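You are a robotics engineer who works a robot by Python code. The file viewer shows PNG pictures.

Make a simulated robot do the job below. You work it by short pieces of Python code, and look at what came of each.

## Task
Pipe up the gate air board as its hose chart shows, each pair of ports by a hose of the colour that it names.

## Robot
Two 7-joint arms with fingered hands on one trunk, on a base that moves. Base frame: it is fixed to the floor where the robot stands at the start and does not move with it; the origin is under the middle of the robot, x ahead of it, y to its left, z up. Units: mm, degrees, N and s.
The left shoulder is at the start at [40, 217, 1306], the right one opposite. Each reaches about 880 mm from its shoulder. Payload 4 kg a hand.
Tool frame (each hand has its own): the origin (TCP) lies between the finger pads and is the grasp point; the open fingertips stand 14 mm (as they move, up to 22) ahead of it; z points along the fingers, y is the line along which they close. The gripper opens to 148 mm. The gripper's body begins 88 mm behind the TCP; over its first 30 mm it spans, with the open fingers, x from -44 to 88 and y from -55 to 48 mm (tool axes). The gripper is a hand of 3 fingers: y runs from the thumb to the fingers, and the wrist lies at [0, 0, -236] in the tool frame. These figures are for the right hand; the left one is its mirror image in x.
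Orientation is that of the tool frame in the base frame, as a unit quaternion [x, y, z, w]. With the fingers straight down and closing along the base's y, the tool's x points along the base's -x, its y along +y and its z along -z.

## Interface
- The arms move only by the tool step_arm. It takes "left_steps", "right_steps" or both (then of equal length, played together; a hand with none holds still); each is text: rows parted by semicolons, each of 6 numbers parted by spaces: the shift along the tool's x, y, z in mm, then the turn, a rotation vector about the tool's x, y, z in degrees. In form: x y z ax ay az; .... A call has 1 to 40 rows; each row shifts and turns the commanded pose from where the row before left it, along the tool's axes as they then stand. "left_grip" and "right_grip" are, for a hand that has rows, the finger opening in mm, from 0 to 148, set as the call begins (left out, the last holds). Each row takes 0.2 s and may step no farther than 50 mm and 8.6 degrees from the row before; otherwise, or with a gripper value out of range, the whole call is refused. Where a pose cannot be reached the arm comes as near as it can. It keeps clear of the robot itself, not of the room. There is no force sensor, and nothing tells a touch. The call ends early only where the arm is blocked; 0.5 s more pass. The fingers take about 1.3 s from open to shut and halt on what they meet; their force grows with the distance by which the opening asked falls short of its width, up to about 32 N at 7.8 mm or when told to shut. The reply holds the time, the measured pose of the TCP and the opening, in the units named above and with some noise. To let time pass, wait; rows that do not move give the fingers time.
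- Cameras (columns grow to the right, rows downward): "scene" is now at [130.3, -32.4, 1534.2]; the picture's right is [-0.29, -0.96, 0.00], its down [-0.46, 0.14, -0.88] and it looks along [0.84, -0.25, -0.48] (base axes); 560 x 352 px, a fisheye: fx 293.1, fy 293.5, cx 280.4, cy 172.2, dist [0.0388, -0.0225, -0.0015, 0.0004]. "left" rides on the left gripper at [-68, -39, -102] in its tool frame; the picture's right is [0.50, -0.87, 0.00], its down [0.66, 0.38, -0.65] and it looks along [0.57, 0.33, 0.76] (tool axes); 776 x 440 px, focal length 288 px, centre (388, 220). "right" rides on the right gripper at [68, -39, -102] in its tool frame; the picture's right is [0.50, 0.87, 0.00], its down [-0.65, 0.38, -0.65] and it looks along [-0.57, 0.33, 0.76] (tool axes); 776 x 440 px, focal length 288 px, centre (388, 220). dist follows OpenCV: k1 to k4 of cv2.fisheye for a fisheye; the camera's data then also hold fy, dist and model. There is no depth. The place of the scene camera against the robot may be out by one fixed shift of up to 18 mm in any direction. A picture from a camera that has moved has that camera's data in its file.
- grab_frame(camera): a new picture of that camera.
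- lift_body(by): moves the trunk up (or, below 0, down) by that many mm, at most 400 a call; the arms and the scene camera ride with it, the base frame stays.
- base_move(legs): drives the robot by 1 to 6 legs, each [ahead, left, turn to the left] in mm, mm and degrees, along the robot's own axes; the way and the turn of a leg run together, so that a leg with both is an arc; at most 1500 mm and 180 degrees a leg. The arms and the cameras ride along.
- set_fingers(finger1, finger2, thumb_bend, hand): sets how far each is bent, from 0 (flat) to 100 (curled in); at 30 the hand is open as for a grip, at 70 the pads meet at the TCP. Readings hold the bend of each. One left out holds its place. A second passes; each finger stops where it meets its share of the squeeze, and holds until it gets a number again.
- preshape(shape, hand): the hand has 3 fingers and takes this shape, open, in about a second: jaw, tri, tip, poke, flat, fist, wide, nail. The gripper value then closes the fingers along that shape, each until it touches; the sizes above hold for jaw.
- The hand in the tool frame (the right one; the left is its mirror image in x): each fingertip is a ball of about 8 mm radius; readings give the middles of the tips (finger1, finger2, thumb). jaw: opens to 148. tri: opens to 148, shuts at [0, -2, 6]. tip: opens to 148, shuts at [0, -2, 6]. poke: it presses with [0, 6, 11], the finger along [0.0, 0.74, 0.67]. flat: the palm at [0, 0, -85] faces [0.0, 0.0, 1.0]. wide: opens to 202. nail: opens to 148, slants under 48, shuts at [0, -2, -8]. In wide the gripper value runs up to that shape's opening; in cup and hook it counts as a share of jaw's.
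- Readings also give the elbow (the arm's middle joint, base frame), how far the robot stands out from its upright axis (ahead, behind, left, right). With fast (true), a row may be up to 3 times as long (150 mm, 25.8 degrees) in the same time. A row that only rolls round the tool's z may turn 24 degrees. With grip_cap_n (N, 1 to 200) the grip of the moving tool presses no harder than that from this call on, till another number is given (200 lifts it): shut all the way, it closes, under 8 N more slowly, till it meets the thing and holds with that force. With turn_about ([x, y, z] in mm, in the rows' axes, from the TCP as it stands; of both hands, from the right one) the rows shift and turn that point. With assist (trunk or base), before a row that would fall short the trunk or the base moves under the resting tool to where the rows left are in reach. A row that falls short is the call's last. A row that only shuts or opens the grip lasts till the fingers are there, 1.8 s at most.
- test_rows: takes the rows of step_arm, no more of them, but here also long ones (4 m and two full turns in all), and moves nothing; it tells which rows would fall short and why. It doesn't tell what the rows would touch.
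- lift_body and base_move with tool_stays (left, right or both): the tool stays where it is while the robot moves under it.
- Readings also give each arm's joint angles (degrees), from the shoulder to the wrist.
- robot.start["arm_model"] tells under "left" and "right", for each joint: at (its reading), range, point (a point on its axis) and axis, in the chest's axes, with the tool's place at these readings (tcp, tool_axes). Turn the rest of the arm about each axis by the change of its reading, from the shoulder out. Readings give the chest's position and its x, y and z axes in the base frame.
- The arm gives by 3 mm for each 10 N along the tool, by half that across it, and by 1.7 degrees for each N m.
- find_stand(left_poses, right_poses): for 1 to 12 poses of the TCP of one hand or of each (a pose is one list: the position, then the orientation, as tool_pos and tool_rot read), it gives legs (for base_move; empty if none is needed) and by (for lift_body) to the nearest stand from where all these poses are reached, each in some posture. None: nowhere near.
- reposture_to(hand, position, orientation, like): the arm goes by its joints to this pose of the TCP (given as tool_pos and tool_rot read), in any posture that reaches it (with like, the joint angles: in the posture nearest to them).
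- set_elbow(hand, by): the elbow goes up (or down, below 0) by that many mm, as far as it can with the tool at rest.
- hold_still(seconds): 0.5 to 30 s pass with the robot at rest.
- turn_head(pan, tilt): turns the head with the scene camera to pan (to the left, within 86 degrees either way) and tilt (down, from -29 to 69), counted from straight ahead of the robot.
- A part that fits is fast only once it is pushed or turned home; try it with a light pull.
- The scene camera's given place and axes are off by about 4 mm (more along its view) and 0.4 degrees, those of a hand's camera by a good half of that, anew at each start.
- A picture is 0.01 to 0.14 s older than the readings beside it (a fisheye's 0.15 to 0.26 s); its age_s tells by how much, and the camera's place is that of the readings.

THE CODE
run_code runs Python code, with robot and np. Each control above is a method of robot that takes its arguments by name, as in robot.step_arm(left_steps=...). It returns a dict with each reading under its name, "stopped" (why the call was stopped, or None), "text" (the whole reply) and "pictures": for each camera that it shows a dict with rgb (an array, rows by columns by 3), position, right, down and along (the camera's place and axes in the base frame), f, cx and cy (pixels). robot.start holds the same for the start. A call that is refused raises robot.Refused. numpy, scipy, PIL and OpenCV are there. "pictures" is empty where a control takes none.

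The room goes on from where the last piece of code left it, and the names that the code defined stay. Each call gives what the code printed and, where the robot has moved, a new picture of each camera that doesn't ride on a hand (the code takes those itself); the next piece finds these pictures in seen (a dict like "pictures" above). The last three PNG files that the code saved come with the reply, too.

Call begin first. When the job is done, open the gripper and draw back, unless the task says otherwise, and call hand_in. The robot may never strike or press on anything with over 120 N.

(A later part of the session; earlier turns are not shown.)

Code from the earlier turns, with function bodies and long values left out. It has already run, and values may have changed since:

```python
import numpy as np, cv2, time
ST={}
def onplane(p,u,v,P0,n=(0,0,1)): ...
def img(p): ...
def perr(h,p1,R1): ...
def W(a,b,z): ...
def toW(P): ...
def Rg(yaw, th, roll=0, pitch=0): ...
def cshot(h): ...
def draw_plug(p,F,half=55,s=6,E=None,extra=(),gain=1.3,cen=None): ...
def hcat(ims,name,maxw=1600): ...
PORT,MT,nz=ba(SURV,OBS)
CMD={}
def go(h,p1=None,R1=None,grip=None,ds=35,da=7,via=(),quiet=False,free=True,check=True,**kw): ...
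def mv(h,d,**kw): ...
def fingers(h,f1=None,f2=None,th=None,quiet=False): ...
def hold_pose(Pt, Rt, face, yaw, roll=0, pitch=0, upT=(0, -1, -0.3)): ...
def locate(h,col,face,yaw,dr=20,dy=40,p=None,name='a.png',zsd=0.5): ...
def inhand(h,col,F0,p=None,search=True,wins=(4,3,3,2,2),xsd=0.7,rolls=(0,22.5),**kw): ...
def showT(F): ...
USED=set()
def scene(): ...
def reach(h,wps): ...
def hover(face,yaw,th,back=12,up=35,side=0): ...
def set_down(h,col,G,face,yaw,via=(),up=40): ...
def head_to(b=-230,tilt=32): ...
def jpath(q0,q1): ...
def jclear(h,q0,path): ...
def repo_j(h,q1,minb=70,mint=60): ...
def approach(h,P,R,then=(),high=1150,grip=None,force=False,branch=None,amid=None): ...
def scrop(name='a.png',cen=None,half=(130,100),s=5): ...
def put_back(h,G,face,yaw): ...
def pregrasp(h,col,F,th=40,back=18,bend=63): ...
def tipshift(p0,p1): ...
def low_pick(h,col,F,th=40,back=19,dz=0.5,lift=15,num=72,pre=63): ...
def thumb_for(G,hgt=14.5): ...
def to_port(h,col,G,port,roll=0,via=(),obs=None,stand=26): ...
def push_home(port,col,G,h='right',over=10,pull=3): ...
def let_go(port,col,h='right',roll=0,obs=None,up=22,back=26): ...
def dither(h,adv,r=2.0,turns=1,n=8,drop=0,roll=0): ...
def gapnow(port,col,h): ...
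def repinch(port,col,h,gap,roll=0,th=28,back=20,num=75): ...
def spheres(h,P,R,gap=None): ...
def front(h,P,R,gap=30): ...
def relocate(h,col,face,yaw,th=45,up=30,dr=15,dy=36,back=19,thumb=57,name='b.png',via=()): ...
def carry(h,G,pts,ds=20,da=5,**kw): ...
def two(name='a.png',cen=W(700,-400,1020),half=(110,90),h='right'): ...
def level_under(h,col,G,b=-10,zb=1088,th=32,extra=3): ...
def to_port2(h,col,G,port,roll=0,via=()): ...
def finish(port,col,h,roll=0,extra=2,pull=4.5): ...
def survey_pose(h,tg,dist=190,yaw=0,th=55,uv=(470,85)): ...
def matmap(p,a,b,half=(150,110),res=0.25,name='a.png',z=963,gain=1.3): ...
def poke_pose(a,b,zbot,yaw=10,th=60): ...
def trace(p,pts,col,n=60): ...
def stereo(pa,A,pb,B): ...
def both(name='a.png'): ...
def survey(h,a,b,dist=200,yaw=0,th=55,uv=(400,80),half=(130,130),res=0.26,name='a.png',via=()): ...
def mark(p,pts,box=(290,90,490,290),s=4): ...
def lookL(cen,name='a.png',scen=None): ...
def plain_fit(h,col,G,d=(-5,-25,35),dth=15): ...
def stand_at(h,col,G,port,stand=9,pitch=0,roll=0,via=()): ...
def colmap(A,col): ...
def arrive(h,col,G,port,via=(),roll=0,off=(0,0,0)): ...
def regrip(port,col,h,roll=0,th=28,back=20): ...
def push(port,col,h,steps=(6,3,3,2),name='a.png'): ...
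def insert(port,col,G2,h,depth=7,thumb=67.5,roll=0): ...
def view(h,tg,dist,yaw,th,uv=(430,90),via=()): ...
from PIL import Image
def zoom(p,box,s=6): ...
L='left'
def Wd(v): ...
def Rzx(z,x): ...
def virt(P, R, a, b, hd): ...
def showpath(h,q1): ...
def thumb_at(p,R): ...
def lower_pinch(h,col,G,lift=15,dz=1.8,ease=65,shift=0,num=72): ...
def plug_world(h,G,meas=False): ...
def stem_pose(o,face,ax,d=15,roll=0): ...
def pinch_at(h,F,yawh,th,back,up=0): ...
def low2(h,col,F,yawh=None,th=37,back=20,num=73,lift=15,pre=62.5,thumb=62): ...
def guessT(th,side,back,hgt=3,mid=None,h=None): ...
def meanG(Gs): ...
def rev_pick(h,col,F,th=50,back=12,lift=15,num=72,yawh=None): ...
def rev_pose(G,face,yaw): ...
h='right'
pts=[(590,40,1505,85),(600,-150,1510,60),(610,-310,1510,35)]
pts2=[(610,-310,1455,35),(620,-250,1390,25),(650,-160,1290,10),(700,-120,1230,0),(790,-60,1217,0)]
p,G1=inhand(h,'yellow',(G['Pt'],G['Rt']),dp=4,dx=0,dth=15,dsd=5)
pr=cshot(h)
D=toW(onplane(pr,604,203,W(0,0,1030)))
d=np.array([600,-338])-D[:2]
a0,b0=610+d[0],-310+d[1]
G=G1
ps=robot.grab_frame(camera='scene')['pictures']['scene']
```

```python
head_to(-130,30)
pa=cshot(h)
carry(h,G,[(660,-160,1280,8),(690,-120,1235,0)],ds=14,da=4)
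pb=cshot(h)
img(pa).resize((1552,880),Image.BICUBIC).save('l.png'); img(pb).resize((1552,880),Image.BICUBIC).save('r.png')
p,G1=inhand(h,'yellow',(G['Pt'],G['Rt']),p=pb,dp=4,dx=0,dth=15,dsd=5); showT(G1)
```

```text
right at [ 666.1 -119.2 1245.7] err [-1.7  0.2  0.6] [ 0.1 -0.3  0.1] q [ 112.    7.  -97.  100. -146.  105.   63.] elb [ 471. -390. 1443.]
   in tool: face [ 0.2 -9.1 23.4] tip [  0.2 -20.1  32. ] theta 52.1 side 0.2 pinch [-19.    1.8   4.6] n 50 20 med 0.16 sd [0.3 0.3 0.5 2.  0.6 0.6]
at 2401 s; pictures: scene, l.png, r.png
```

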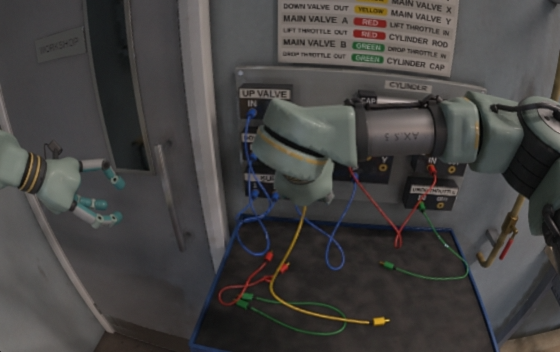

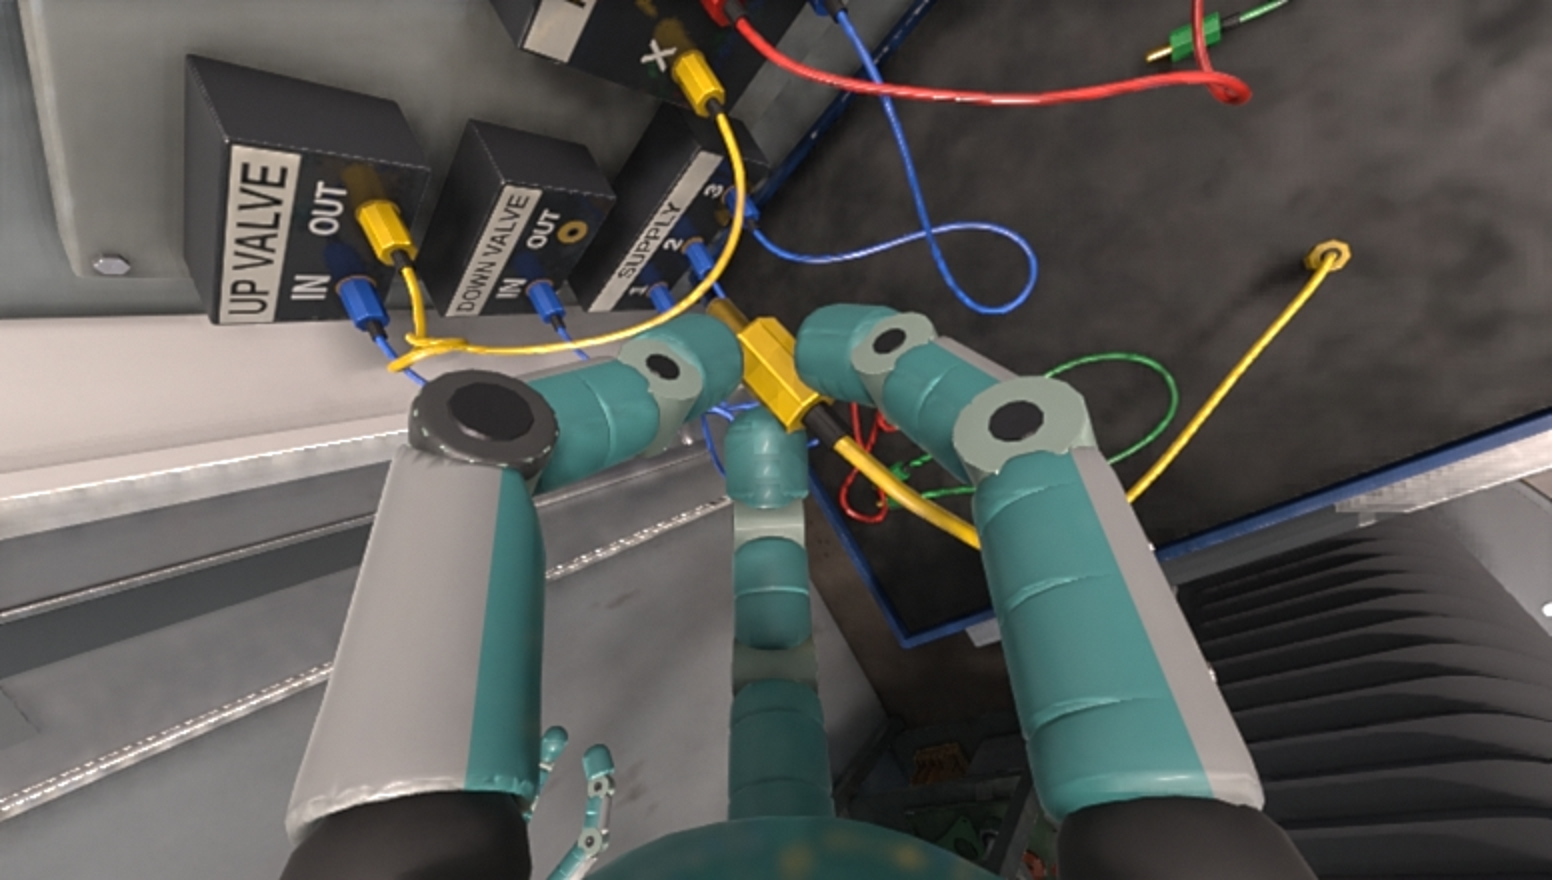

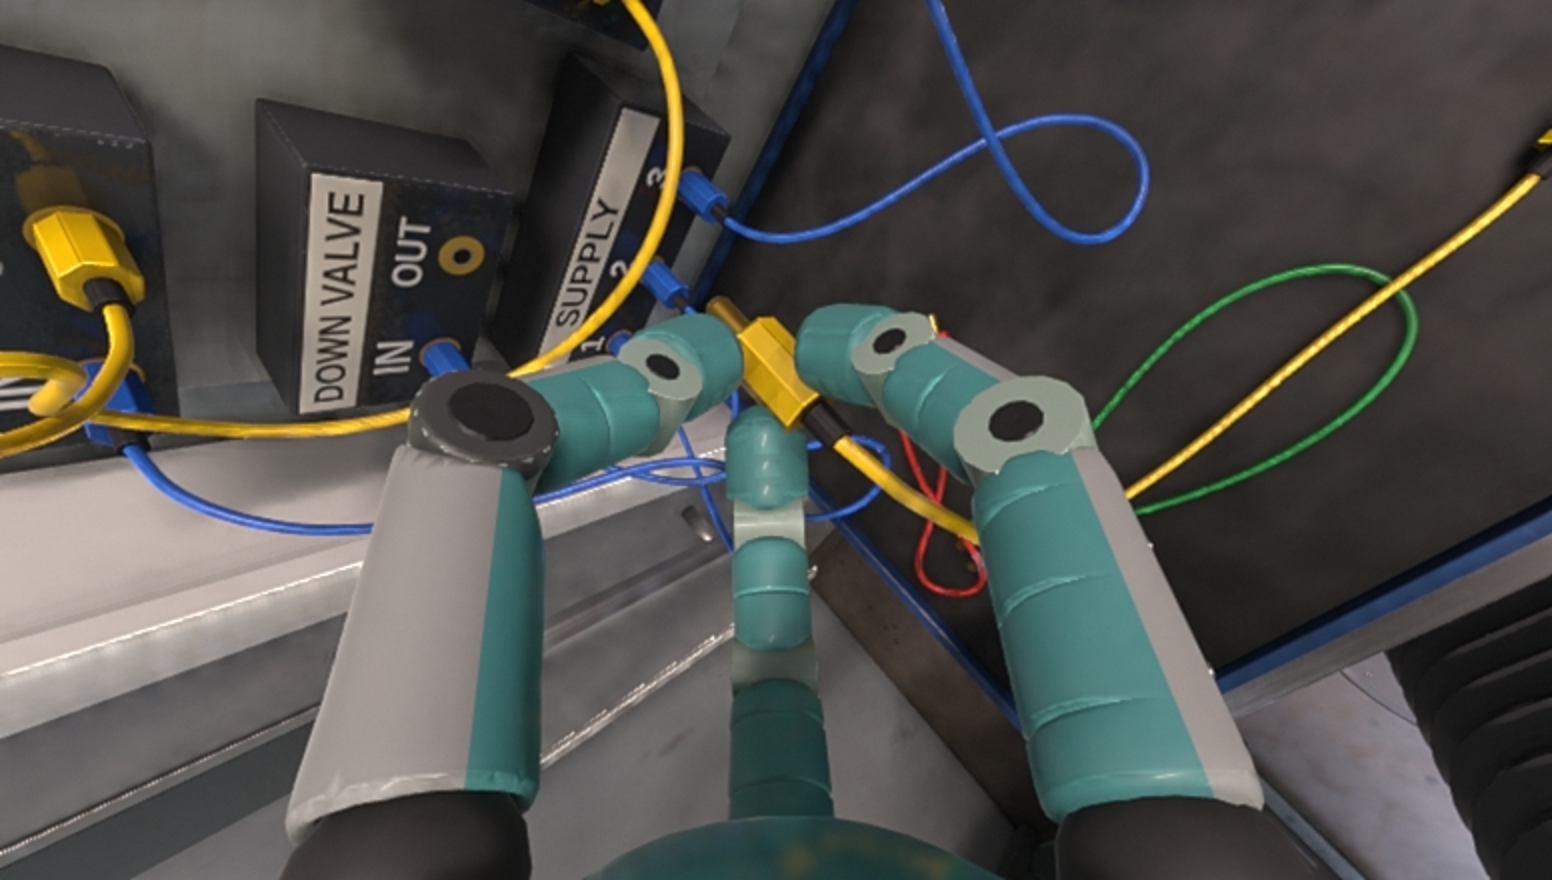

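```python
A=np.array([(722,120),(740,200),(720,275),(660,318),(580,345),(500,350),(440,345),(395,368)])/2
Bq=np.array([(630,5),(668,70),(675,160),(645,260),(590,325),(515,372),(405,420),(300,432),(180,427),(100,412),(35,400)])/2
print(stereo(pa,A,pb,Bq))
fingers(h,th=61.5,quiet=True)
p,G1=inhand(h,'yellow',(G['Pt'],G['Rt']),dp=4,dx=0,dth=15,dsd=5); showT(G1)
draw_plug(p,G1,55,5,G1['E'][0],gain=1.2).save('a.png')
```

```text
[[1045.4  -22.6  920.7    0.1]
 [ 755.8 -159.4 1233.9    0. ]
 [ 745.4 -120.4 1221.4    0.1]
 [ 755.1  -71.4 1223.2    0.1]
 [ 761.4  -40.  1257.     0.3]
 [ 776.8  -17.5 1288.     0.1]
 [ 756.6  -57.  1336.9    0. ]
 [ 760.6  -47.4 1346.5    8.1]]
   in tool: face [ 0.7 -9.7 21.5] tip [  0.9 -20.1  30.8] theta 48.3 side 1.1 pinch [-18.5   1.1   1.6] n 52 21 med 0.09 sd [0.2 0.3 0.4 2.1 0.6 0.3]
at 2402 s; pictures: scene, a.png
```

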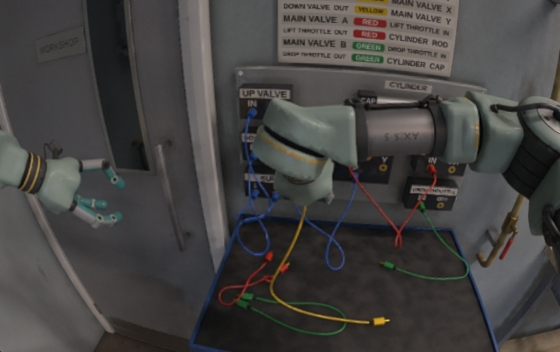

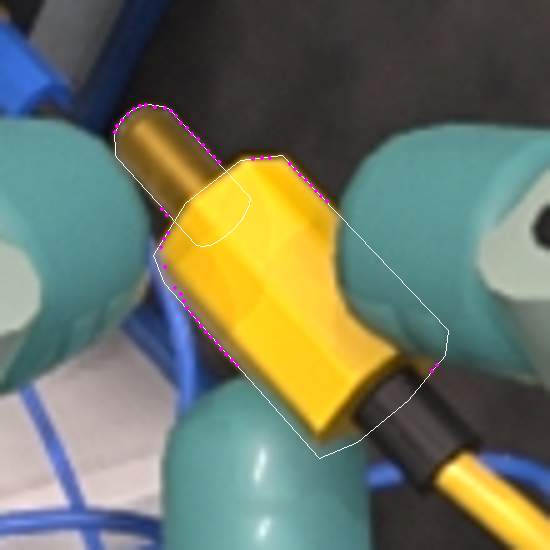

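```python
p=cshot(h); ims=[]; Gs=[]
for th,sd in ((38,0),(43,0),(43,-5)):
    p,Gx=inhand(h,'yellow',guessT(th,sd,18.5,2,h=h),p=p,search=False); showT(Gx); Gs.append(Gx)
    ims.append(draw_plug(p,Gx,55,5,Gx['E'][0],gain=1.1))
hcat(ims,'a.png')
```

```text
in tool: face [ 0.7 -9.6 21.7] tip [  0.8 -20.1  31. ] theta 48.7 side 0.6 pinch [-18.5   0.4   2.2] n 54 23 med 0.10 sd [0.3 0.3 0.5 2.4 0.6 0.3]
   in tool: face [ 0.7 -9.7 21.4] tip [  1.  -20.2  30.7] theta 48.2 side 1.1 pinch [-18.4  -0.3   1.7] n 55 23 med 0.11 sd [0.2 0.2 0.4 1.9 0.5 0.4]
   in tool: face [ 0.7 -9.7 21.4] tip [  1.  -20.2  30.7] theta 48.3 side 1.1 pinch [-18.4  -0.3   1.7] n 55 23 med 0.11 sd [0.2 0.2 0.4 1.9 0.5 0.4]
at 2403 s; pictures: scene, a.png
```

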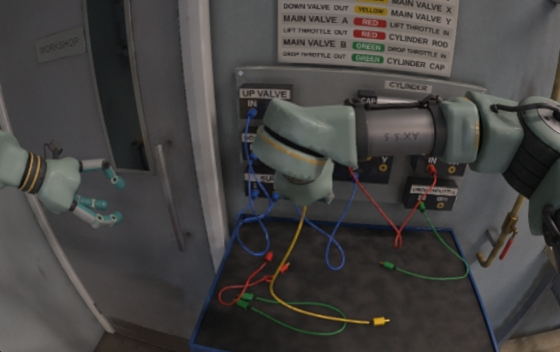

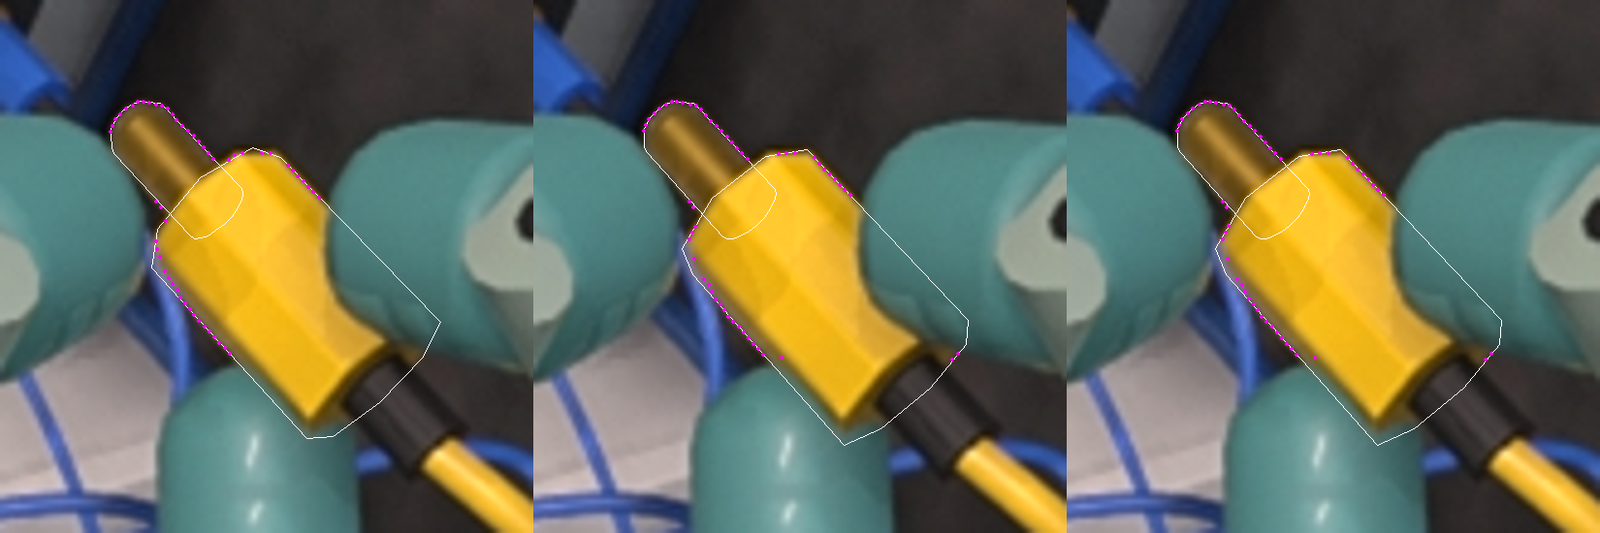

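```python
G=Gs[1]
for tb in (65.5,66.5):
    fingers(h,th=tb); fingers(h,th=61.5,quiet=True)
    p,G1=inhand(h,'yellow',(G['Pt'],G['Rt']),dp=3,dx=0,dth=12,dsd=4); showT(G1); G=G1
    th=np.degrees(np.arctan2(-G1['Rt'][1,0],G1['Rt'][2,0]))
    if th<43.5: break
draw_plug(p,G1,55,5,G1['E'][0],gain=1.2).save('a.png')
```

```text
right bend [66.0, 67.0, 65.0] tips [[13.9, 3.9, 8.0], [-12.6, 1.8, 7.7], [-0.3, -16.5, 6.0]]
   in tool: face [ 0.6 -9.6 21.8] tip [  0.8 -20.1  31. ] theta 48.7 side 0.6 pinch [-18.6   0.4   2.2] n 54 22 med 0.10 sd [0.3 0.3 0.5 2.4 0.6 0.3]
right bend [66.0, 67.0, 66.0] tips [[13.9, 3.9, 8.0], [-12.6, 1.8, 7.7], [0.1, -15.6, 6.0]]
   in tool: face [ 0.7 -9.7 21.5] tip [  0.9 -20.1  30.9] theta 48.0 side 1.0 pinch [-18.5  -0.3   1.8] n 49 20 med 0.08 sd [0.2 0.3 0.4 2.1 0.9 0.4]
at 2407 s; pictures: scene, a.png
```

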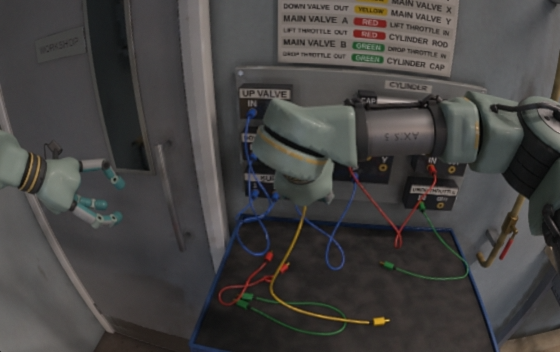

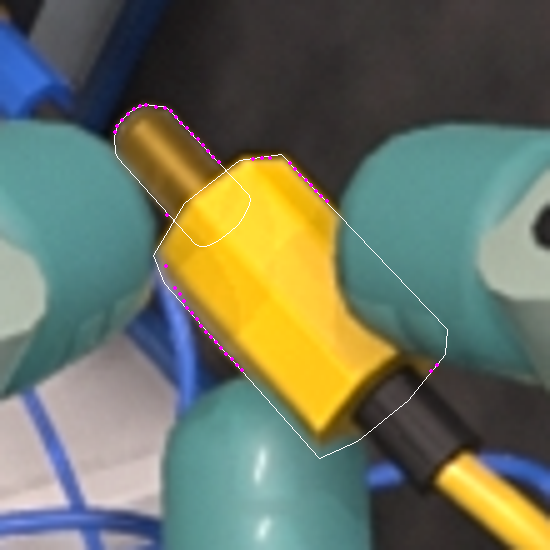

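```python
for tb in (67.5,68.5,69.5):
    fingers(h,th=tb); fingers(h,th=61.5,quiet=True)
    p,G1=inhand(h,'yellow',(G['Pt'],G['Rt']),dp=3,dx=0,dth=12,dsd=4); showT(G1); G=G1
    th=np.degrees(np.arctan2(-G1['Rt'][1,0],G1['Rt'][2,0]))
    mid=np.array(ST['right_fingertips'])[:2].mean(0); up=np.array([0,-np.cos(np.radians(th)),-np.sin(np.radians(th))])
    if th<43.5 or (mid-G1['Pt'])@up>3.8: break
draw_plug(p,G1,55,5,G1['E'][0],gain=1.2).save('a.png')
```

```text
right bend [66.0, 67.0, 67.0] tips [[13.9, 3.9, 8.0], [-12.6, 1.8, 7.7], [0.4, -14.0, 6.3]]
   in tool: face [ 0.9 -9.7 21.1] tip [  1.1 -20.1  30.5] theta 47.9 side 1.1 pinch [-18.2  -0.2   1.4] n 53 23 med 0.10 sd [0.3 0.3 0.5 2.  0.6 0.4]
right bend [66.0, 67.0, 68.0] tips [[13.9, 3.9, 8.0], [-13.1, 2.9, 8.0], [0.3, -11.1, 6.2]]
   in tool: face [ 0.4 -8.8 22.6] tip [  0.6 -19.2  32. ] theta 47.6 side 0.6 pinch [-18.8   0.5   2.5] n 53 23 med 0.10 sd [0.3 0.3 0.5 3.1 0.7 0.3]
right bend [65.0, 66.0, 70.0] tips [[14.5, 5.8, 9.0], [-12.7, 4.4, 7.8], [0.7, -9.1, 6.6]]
   in tool: face [ 0.9 -8.3 21.8] tip [  1.2 -18.5  31.3] theta 47.2 side 1.1 pinch [-18.6  -0.1   1.3] n 58 28 med 0.09 sd [0.3 0.4 0.6 2.8 0.6 0.3]
at 2415 s; pictures: scene, a.png
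```

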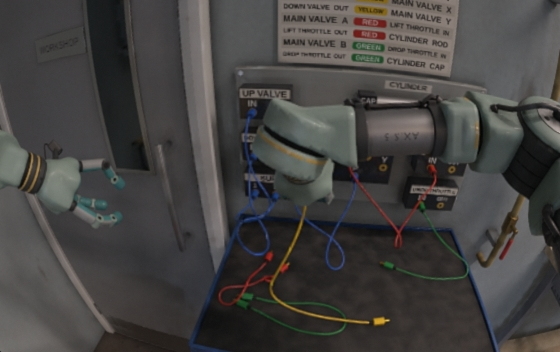

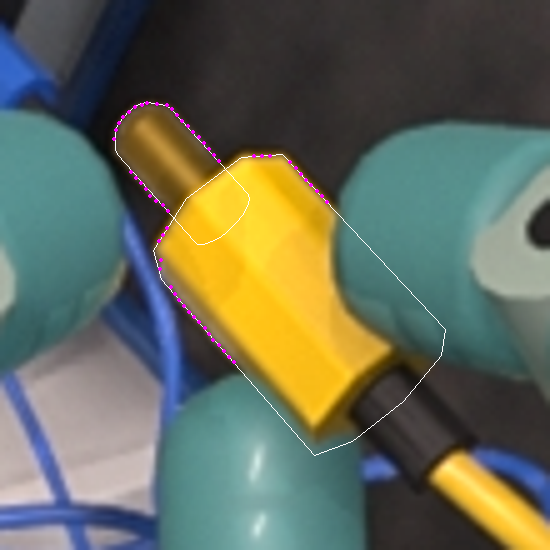

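```python
G2=arrive(h,'yellow',G,'DOUT',via=[(700,-115,1262,0),(745,-108,1262,0),(790,-85,1245,0)])
p=cshot(h); img(p).resize((1164,660),Image.BICUBIC).save('r.png')
print(ST['right_joint angles'], reach(h,[(PORT['DOUT']+Wd((-25,0,10)),Rg(0,28))])[:100])
```

```text
right at [ 788.6  -33.7 1222.7] err [ 0.9  0.4 -2.5] [-0.1 -0.1  0. ] q [ 103.  -10.  -95.   55. -141.   88.   44.] elb [ 476. -282. 1385.]
   in tool: face [ 0.4 -8.5 23.2] tip [  0.5 -19.   32.4] theta 48.8 side 0.4 pinch [-19.3  -0.3   2.8] n 62 30 med 0.14 sd [0.2 0.3 0.4 3.4 0.5 0.3]
[[14.1, 5.1, 9.1], [-12.3, 3.4, 7.7], [0.8, -25.9, 6.0]]
!! check
[103.1, -10.6, -94.6, 54.5, -140.7, 87.5, 43.9] every row is in reach
right fingertips at the last pose, as now bent (base frame): [[821.0, 130.0, 1
at 2419 s; pictures: scene, a.png, r.png
```

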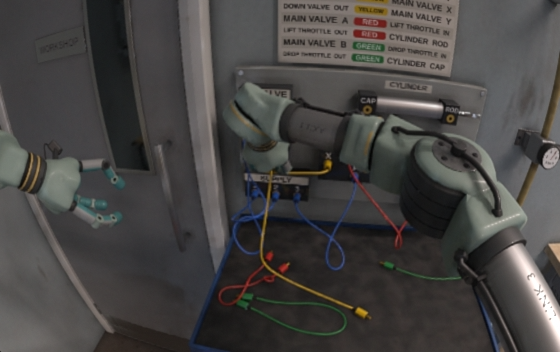

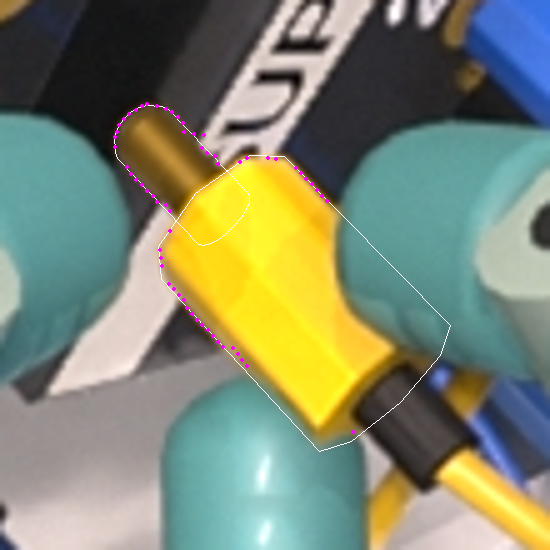

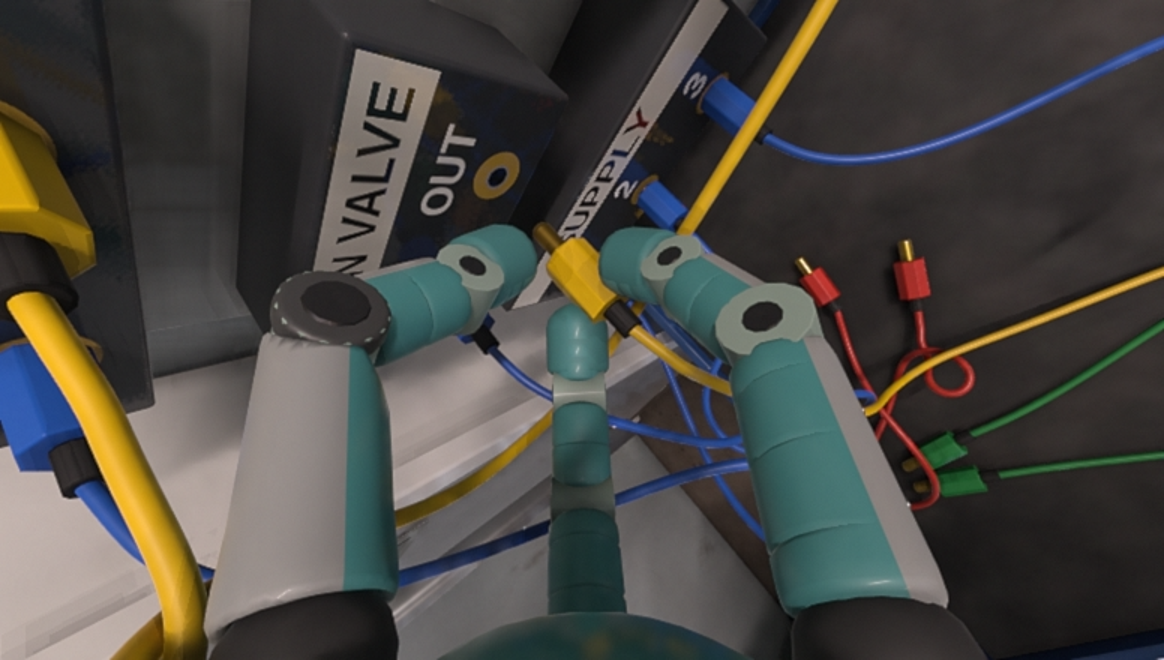

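```python
Gm=meanG([G,G2]); G2=stand_at(h,'yellow',Gm,'DOUT',9,pitch=6)
hcat(G2['ims'],'a.png')
print(toW(perr(h,*CMD[h])[0])-toW(np.zeros(3)))
```

```text
right at [ 804.5  -32.4 1221.1] err [ 1.2  1.8 -1.1] [-0.2 -0.5 -0.1] q [ 102.  -11.  -98.   55. -144.   83.   50.] elb [ 478. -280. 1378.]
   rings [('DOUT', 9.56, 48)] cam fix [-0.3 -0.8 -0.6]
   tip-port [-8.   1.4 -0.3] yaw -0.1 pitch 6.4
   rings [('DOUT', 9.7, 41)] cam fix [ 0.2 -0.2  0.1]
   tip-port [-8.2 -0.5  0.2] yaw -0.1 pitch 6.4
[-0.7  0.3 -0.1]
at 2423 s; pictures: scene, a.png
```

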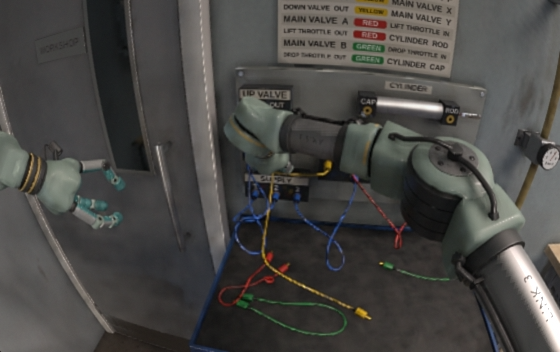

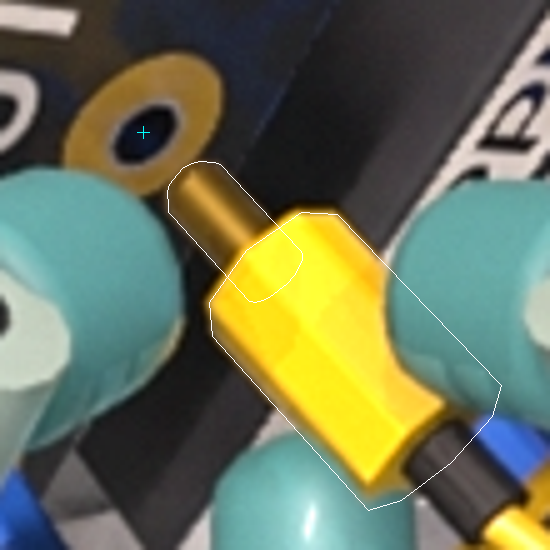

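```python
fingers(h,th=64,quiet=True)
g=insert('DOUT','yellow',G2,h)
print(g,USED)
```

```text
right at [ 816.7  -34.2 1223. ] err [-2.   0.6  0.9] [-0.3 -0.2 -0.2] q [ 102.  -12.  -97.   49. -142.   81.   47.] elb [ 477. -270. 1376.]
   rings [] cam fix [0. 0. 0.]
   tip-port [5.6 0.4 0.7] yaw -0.1 pitch 6.1
right bend [65.0, 67.0, 66.0] tips [[13.7, 5.0, 9.4], [-12.3, 3.4, 7.7], [-0.1, -14.2, 5.9]]
  seat DOUT right [-3.4 -0.4 -0.2] coarse 4.0 n 16 med 0.13 []
     yield [-4.1  0.1  1.3] [[14.3, 5.2, 8.6], [-12.3, 3.4, 7.7], [-0.1, -14.2, 5.9]]
  seat DOUT right [-4.4 -0.7 -0.4] coarse 5.0 n 16 med 0.16 []
     yield [-4.2  0.6  2.7] [[15.5, 7.0, 9.1], [-10.9, 3.9, 6.7], [-0.1, -14.2, 5.9]]
  seat DOUT right [-2.7 -0.7 -0.4] coarse 5.0 n 14 med 0.15 []
     yield [-5.4  2.1  3.1] [[15.4, 7.6, 9.0], [-11.1, 4.8, 7.0], [-0.1, -14.2, 5.9]]
gap 2.664898501655579
  seat DOUT right [-4.2 -0.6 -0.4] coarse 2.0 n 54 med 0.06 []
     yield [ 0.7 -0.6 -0.3] [[21.8, 11.8, 6.4], [-19.3, 10.8, 6.0], [0.9, -18.5, 5.2]]
free gap 4.189855567689147
right bend [67.0, 68.0, 63.0] tips [[14.1, 3.8, 5.8], [-12.6, 3.8, 4.6], [-0.2, -21.5, 5.5]]
  seat DOUT right [-1.6 -0.1 -0.1] coarse 0.0 n 14 med 0.39 []
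     yield [-3.6  0.2 -0.6] [[14.6, 5.9, 5.5], [-10.8, 5.9, 5.0], [0.1, -12.2, 7.0]]
  seat DOUT right [0.1 0.2 0.1] coarse 0.0 n 16 med 0.20 []
     yield [-4.3  0.7 -0.5] [[14.6, 5.9, 5.5], [-10.8, 5.9, 5.0], [0.1, -12.2, 7.0]]
gap -0.12125522019110495
  push yield [-6.   0.2  0.8]
  seat DOUT right [0.1 0.1 0.1] coarse 0.0 n 12 med 0.11 []
     yield [4.2 0.2 0.3] [[14.2, 3.7, 6.1], [-11.7, 5.0, 4.9], [-0.2, -13.2, 6.9]]
  gap under pull -0.11577713090632895
  seat DOUT right [-1.  -0.2 -0.1] coarse 0.0 n 38 med 0.05 []
-0.12125522019110495 {'RIN', 'S3', 'UIN', 'A', 'P', 'DOUT', 'S2', 'DIN', 'X', 'S1', 'UOUT', 'LIN'}
at 2469 s; pictures: scene, b.png, c.png, a.png
```

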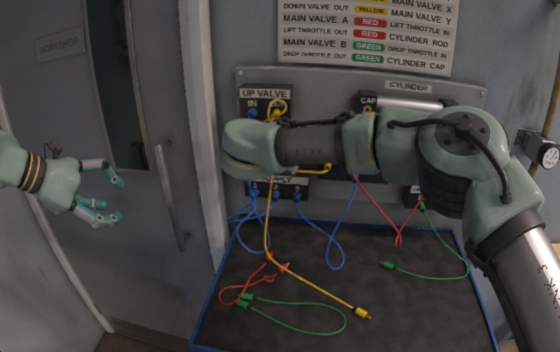

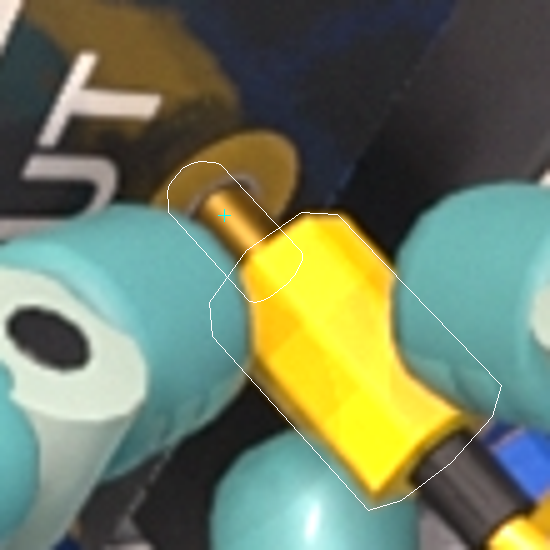

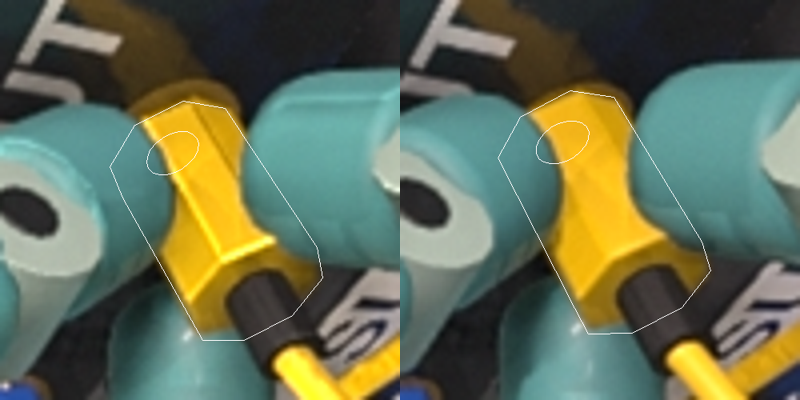

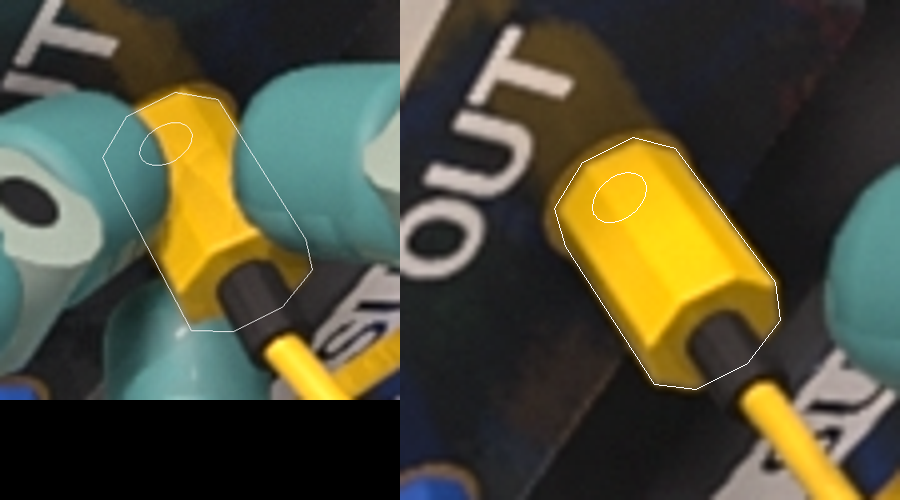

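```python
P0,R0=CMD[h]; print(toW(P0))
p1=cshot(h)
go(h,W(775,-75,1268),R0,ds=10)
p2=cshot(h)
go(h,W(730,-105,1278),R0,ds=10)
p3=cshot(h)
hcat([img(p1),img(p2),img(p3)],'r.png',maxw=1600)
```

```text
[ 799.3  -34.7 1244.4]
right at [ 775.8  -73.3 1268.8] err [0.8 1.7 0.8] [-0.1  0.1  0.2] q [ 115.   -3. -112.   82. -150.   82.   75.] elb [ 468. -332. 1450.]
right at [ 730.3 -105.1 1277.1] err [ 0.3 -0.1 -0.9] [-0.2 -0.1  0.1] q [ 120.    3. -112.   97. -152.   88.   80.] elb [ 455. -369. 1477.]
at 2474 s; pictures: scene, r.png
```

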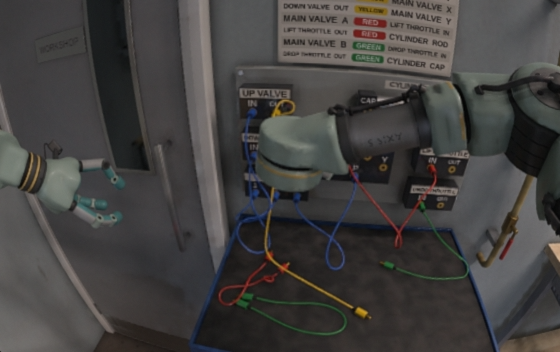

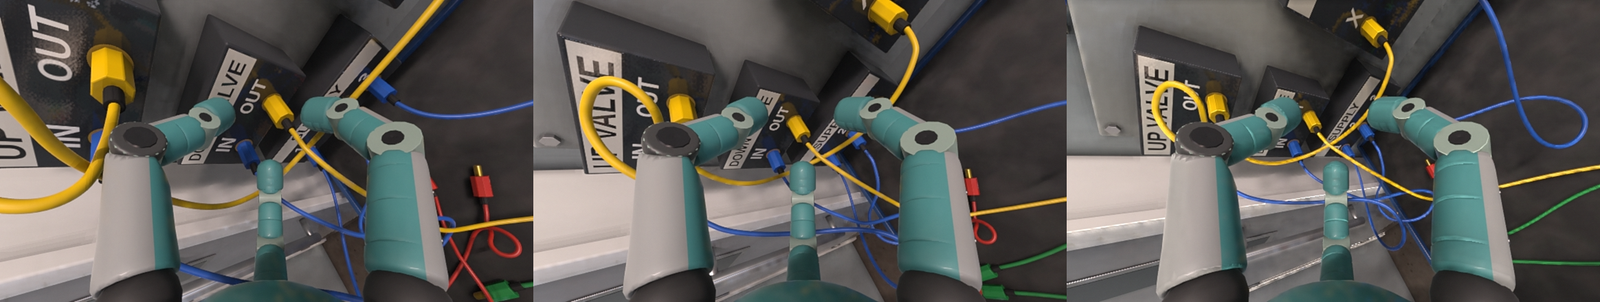

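```python
go(h,W(560,-560,1200),Rg(55,45),via=[(W(670,-200,1290),Rg(10,40)),(W(600,-400,1260),Rg(35,45))],ds=30)
head_to(-220); ps=scene(); scrop('c.png')
go(L,W(545,-230,1080),Rg(-65,52),via=[(W(530,0,1220),Rg(-45,50))],ds=30)
pl=cshot(L); img(pl).resize((1164,660),Image.BICUBIC).save('l.png')
F=locate(L,'yellow',W(590,-300,968),-120,dr=35,dy=40,p=pl,name='a.png')
```

```text
right at [ 558.7 -559.1 1198.1] err [-1.3  0.9 -1.9] [0.4 0.2 0.1] q [ 120.   86. -111.  101.  -77.   76.  -66.] elb [ 191. -743. 1323.]
left at [ 546.2 -231.1 1079.8] err [ 1.2 -1.1 -0.2] [ 0.1  0.  -0.1] q [  91.   24. -100.  120. -134.   58.   26.] elb [ 473.  177. 1313.]
score 1.22 face [ 595.1 -270.2  967.9] yaw -123.7 pitch -0.2 n 71 24 med 0.22 inl 0.68 sd [0.1 0.1 0.2 1.6 0.5 0.3]
at 2486 s; pictures: scene, c.png, l.png, a.png
```

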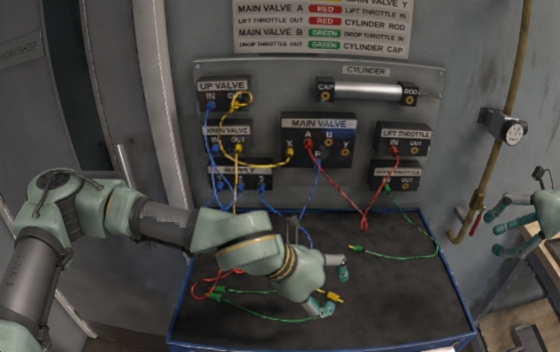

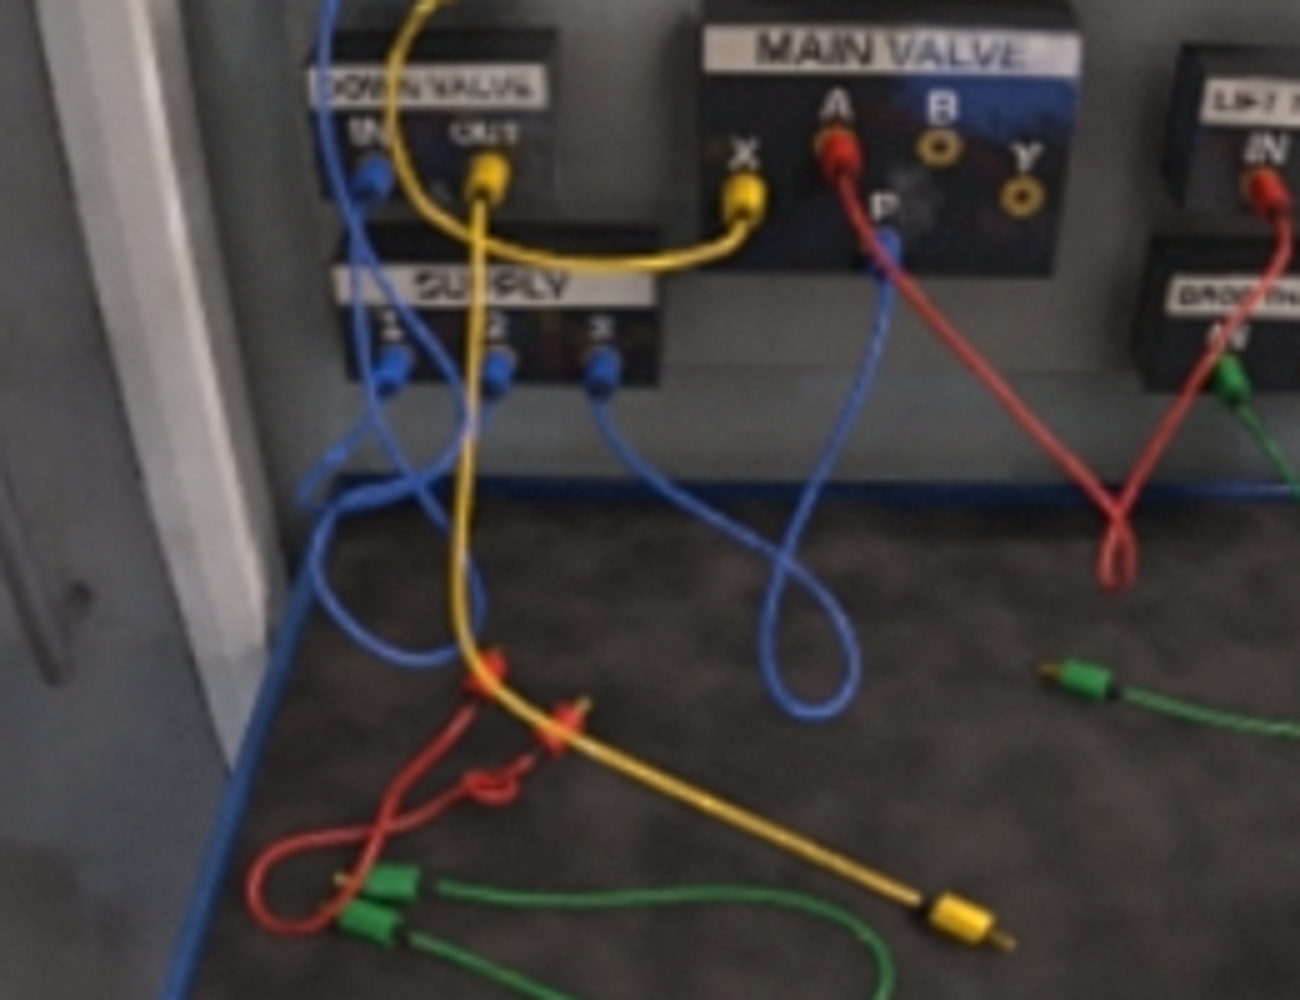

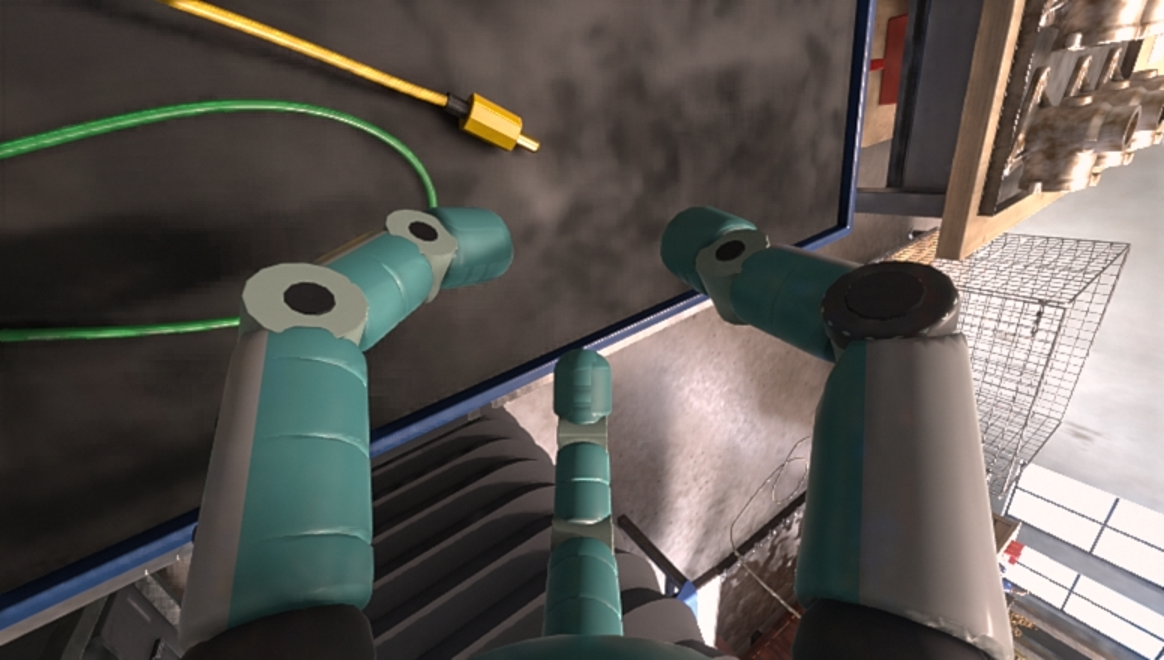

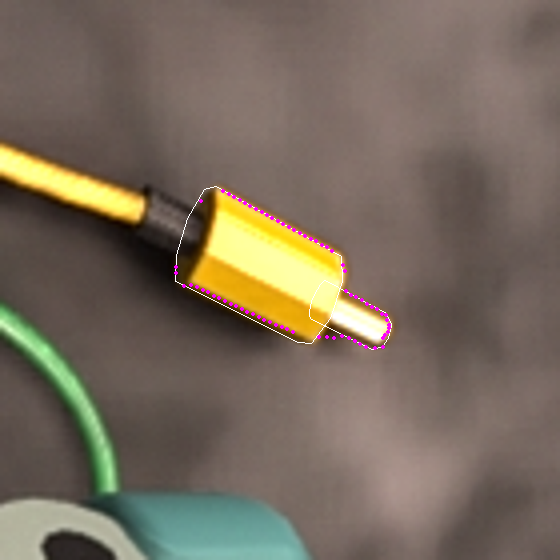

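```python
go(L,W(520,-60,1170),Rg(-65,52),ds=30)
fingers(h,60,60,50,quiet=True)
go(h,*pinch_at(h,F,F['yaw']+180,50,12,40),via=[(W(560,-400,1080),Rg(56,48))],ds=25)
Gr=rev_pick(h,'yellow',F)
go(h,*rev_pose(Gr,W(622,-296,980),-108),ds=10,da=4)
go(h,*rev_pose(Gr,W(622,-296,968.5),-108),ds=6)
fingers(h,59,59,50)
mv(h,Wd((-10,-15,35)),ds=12)
pr=cshot(h); img(pr).resize((1164,660),Image.BICUBIC).save('r.png')
F=locate(h,'yellow',W(620,-292,968),-118,dr=25,dy=40,p=pr,name='a.png')
```

```text
left at [ 520.4  -60.6 1168.3] err [ 0.4 -0.6 -1.7] [ 0.1  0.  -0.1] q [ 104.   54.  -97.  132. -106.   59.   -1.] elb [ 360.  334. 1361.]
right at [ 604.3 -252.6 1022.1] err [-1.2  2.   0.4] [ 0.1  0.  -0. ] q [  91.   45. -113.  116. -130.   37.   21.] elb [ 412. -617. 1304.]
score 1.52 face [ 592.6 -271.3  967.9] yaw -123.2 pitch 0.3 n 76 39 med 0.13 inl 0.92 sd [0.1 0.1 0.2 1.7 0.5 0.4]
right at [ 602.2 -256.6  981.8] err [0.5 0.9 0.5] [ 0.2 -0.  -0. ] q [  85.   45. -112.  114. -135.   36.   22.] elb [ 410. -617. 1275.]
right bend [68.0, 68.0, 50.0] tips [[10.7, 2.4, 7.0], [-11.0, 3.6, 6.3], [0.4, -44.9, 5.8]]
[[11.1, 2.6, 6.6], [-11.2, 3.6, 7.6], [0.4, -44.9, 5.8]]
right at [ 628.7 -278.4  994.1] err [1.6 0.7 0.3] [ 0.2  0.1 -0.1] q [  92.   44. -118.  101.  -80.   30.  -38.] elb [ 416. -612. 1304.]
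right at [ 627.6 -278.9  982.8] err [0.5 0.1 0.5] [ 0.2  0.2 -0.1] q [  91.   44. -118.  100.  -80.   29.  -39.] elb [ 415. -614. 1294.]
right bend [59.0, 59.0, 50.0] tips [[24.8, 13.0, 6.1], [-25.0, 14.1, 5.4], [0.4, -44.9, 5.8]]
right at [ 620.8 -294.8 1017. ] err [ 0.1  1.  -0.4] [ 0.1  0.  -0.1] q [  95.   48. -118.  103.  -79.   33.  -40.] elb [ 399. -632. 1314.]
score 1.27 face [ 627.  -277.5  968. ] yaw -130.5 pitch 0.1 n 49 19 med 0.51 inl 0.45 sd [0.1 0.1 0.2 1.9 0.5 0.6]
at 2507 s; pictures: scene, b.png, r.png, a.png
```

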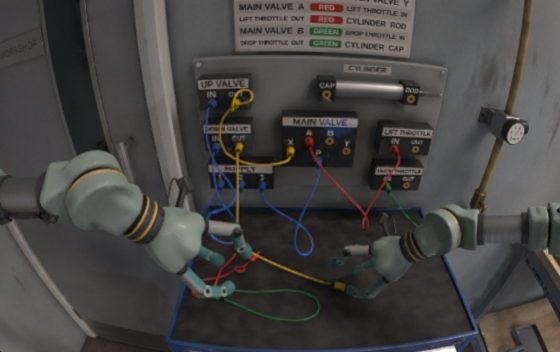

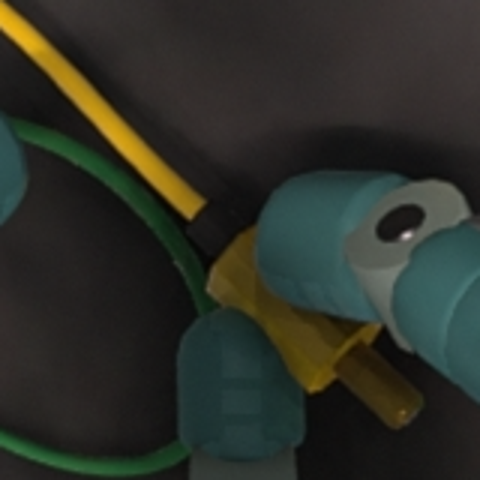

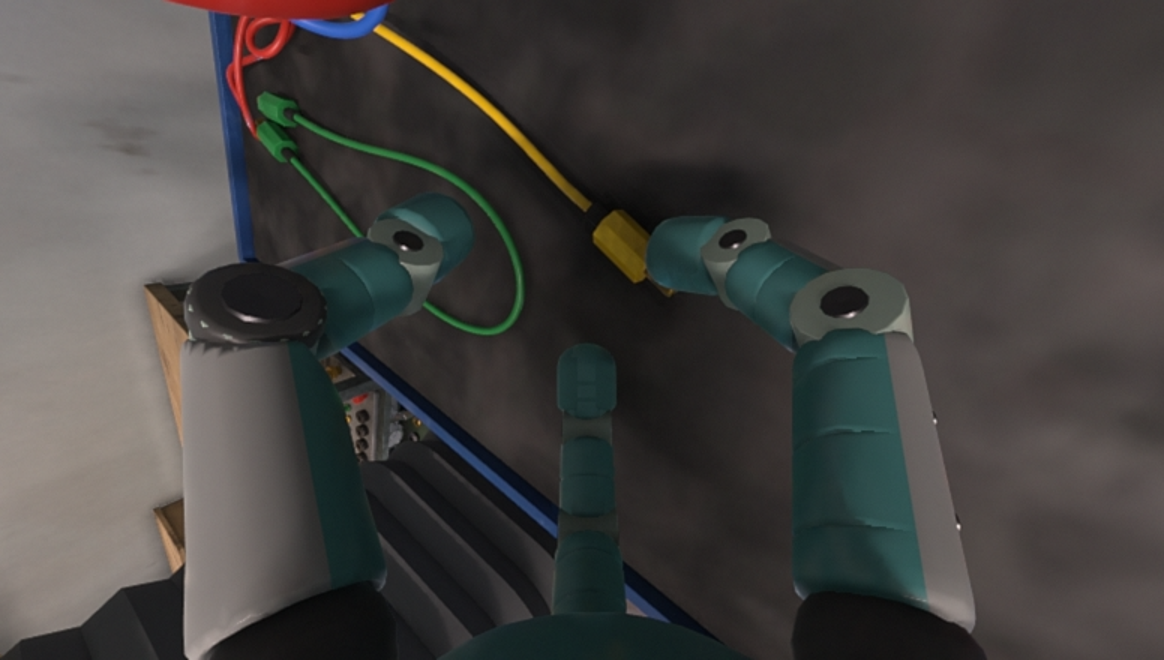

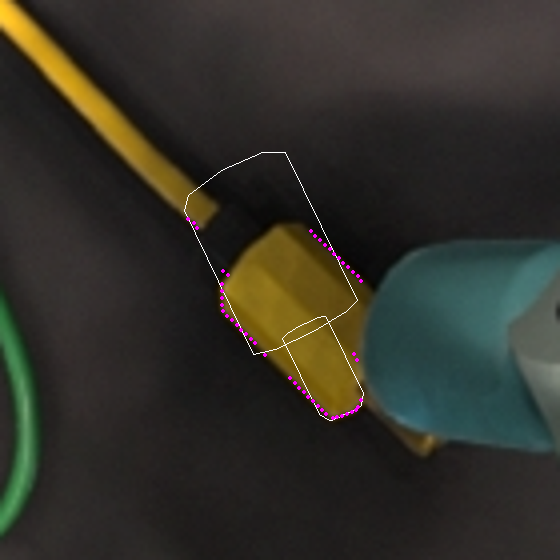

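```python
import datetime, inspect
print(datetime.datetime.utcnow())
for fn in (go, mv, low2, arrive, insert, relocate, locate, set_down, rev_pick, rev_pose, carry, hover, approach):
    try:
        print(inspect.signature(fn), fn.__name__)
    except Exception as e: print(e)
print(perr('right'), perr('left'))
p=cshot('right'); img(p).save('r.png')
p2=cshot('left'); img(p2).save('l.png')
scrop('s.png')
```

```text
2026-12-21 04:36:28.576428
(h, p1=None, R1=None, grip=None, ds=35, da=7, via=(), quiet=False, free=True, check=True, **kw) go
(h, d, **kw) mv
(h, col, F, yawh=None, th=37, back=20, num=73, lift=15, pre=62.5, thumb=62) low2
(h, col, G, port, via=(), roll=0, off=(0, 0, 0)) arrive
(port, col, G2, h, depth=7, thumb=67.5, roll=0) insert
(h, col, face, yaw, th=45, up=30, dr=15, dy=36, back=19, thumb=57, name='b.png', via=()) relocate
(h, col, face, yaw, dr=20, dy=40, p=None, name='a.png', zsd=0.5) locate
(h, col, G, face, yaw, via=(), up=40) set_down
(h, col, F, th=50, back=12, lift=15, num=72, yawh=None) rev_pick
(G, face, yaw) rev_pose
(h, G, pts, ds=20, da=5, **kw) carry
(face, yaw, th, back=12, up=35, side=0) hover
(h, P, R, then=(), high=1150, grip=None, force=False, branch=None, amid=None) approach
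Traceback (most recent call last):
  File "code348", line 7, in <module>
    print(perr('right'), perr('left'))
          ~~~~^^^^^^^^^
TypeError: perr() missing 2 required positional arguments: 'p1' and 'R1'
at 2507 s; pictures: none, as the robot has not moved
```

```python
p=cshot('right'); img(p).save('r.png')
p2=cshot('left'); img(p2).save('l.png')
scrop('s.png')
print(CMD.keys(), type(ST))
```

```text
dict_keys(['left', 'right']) <class 'dict'>
at 2508 s; pictures: scene, r.png, l.png, s.png
```

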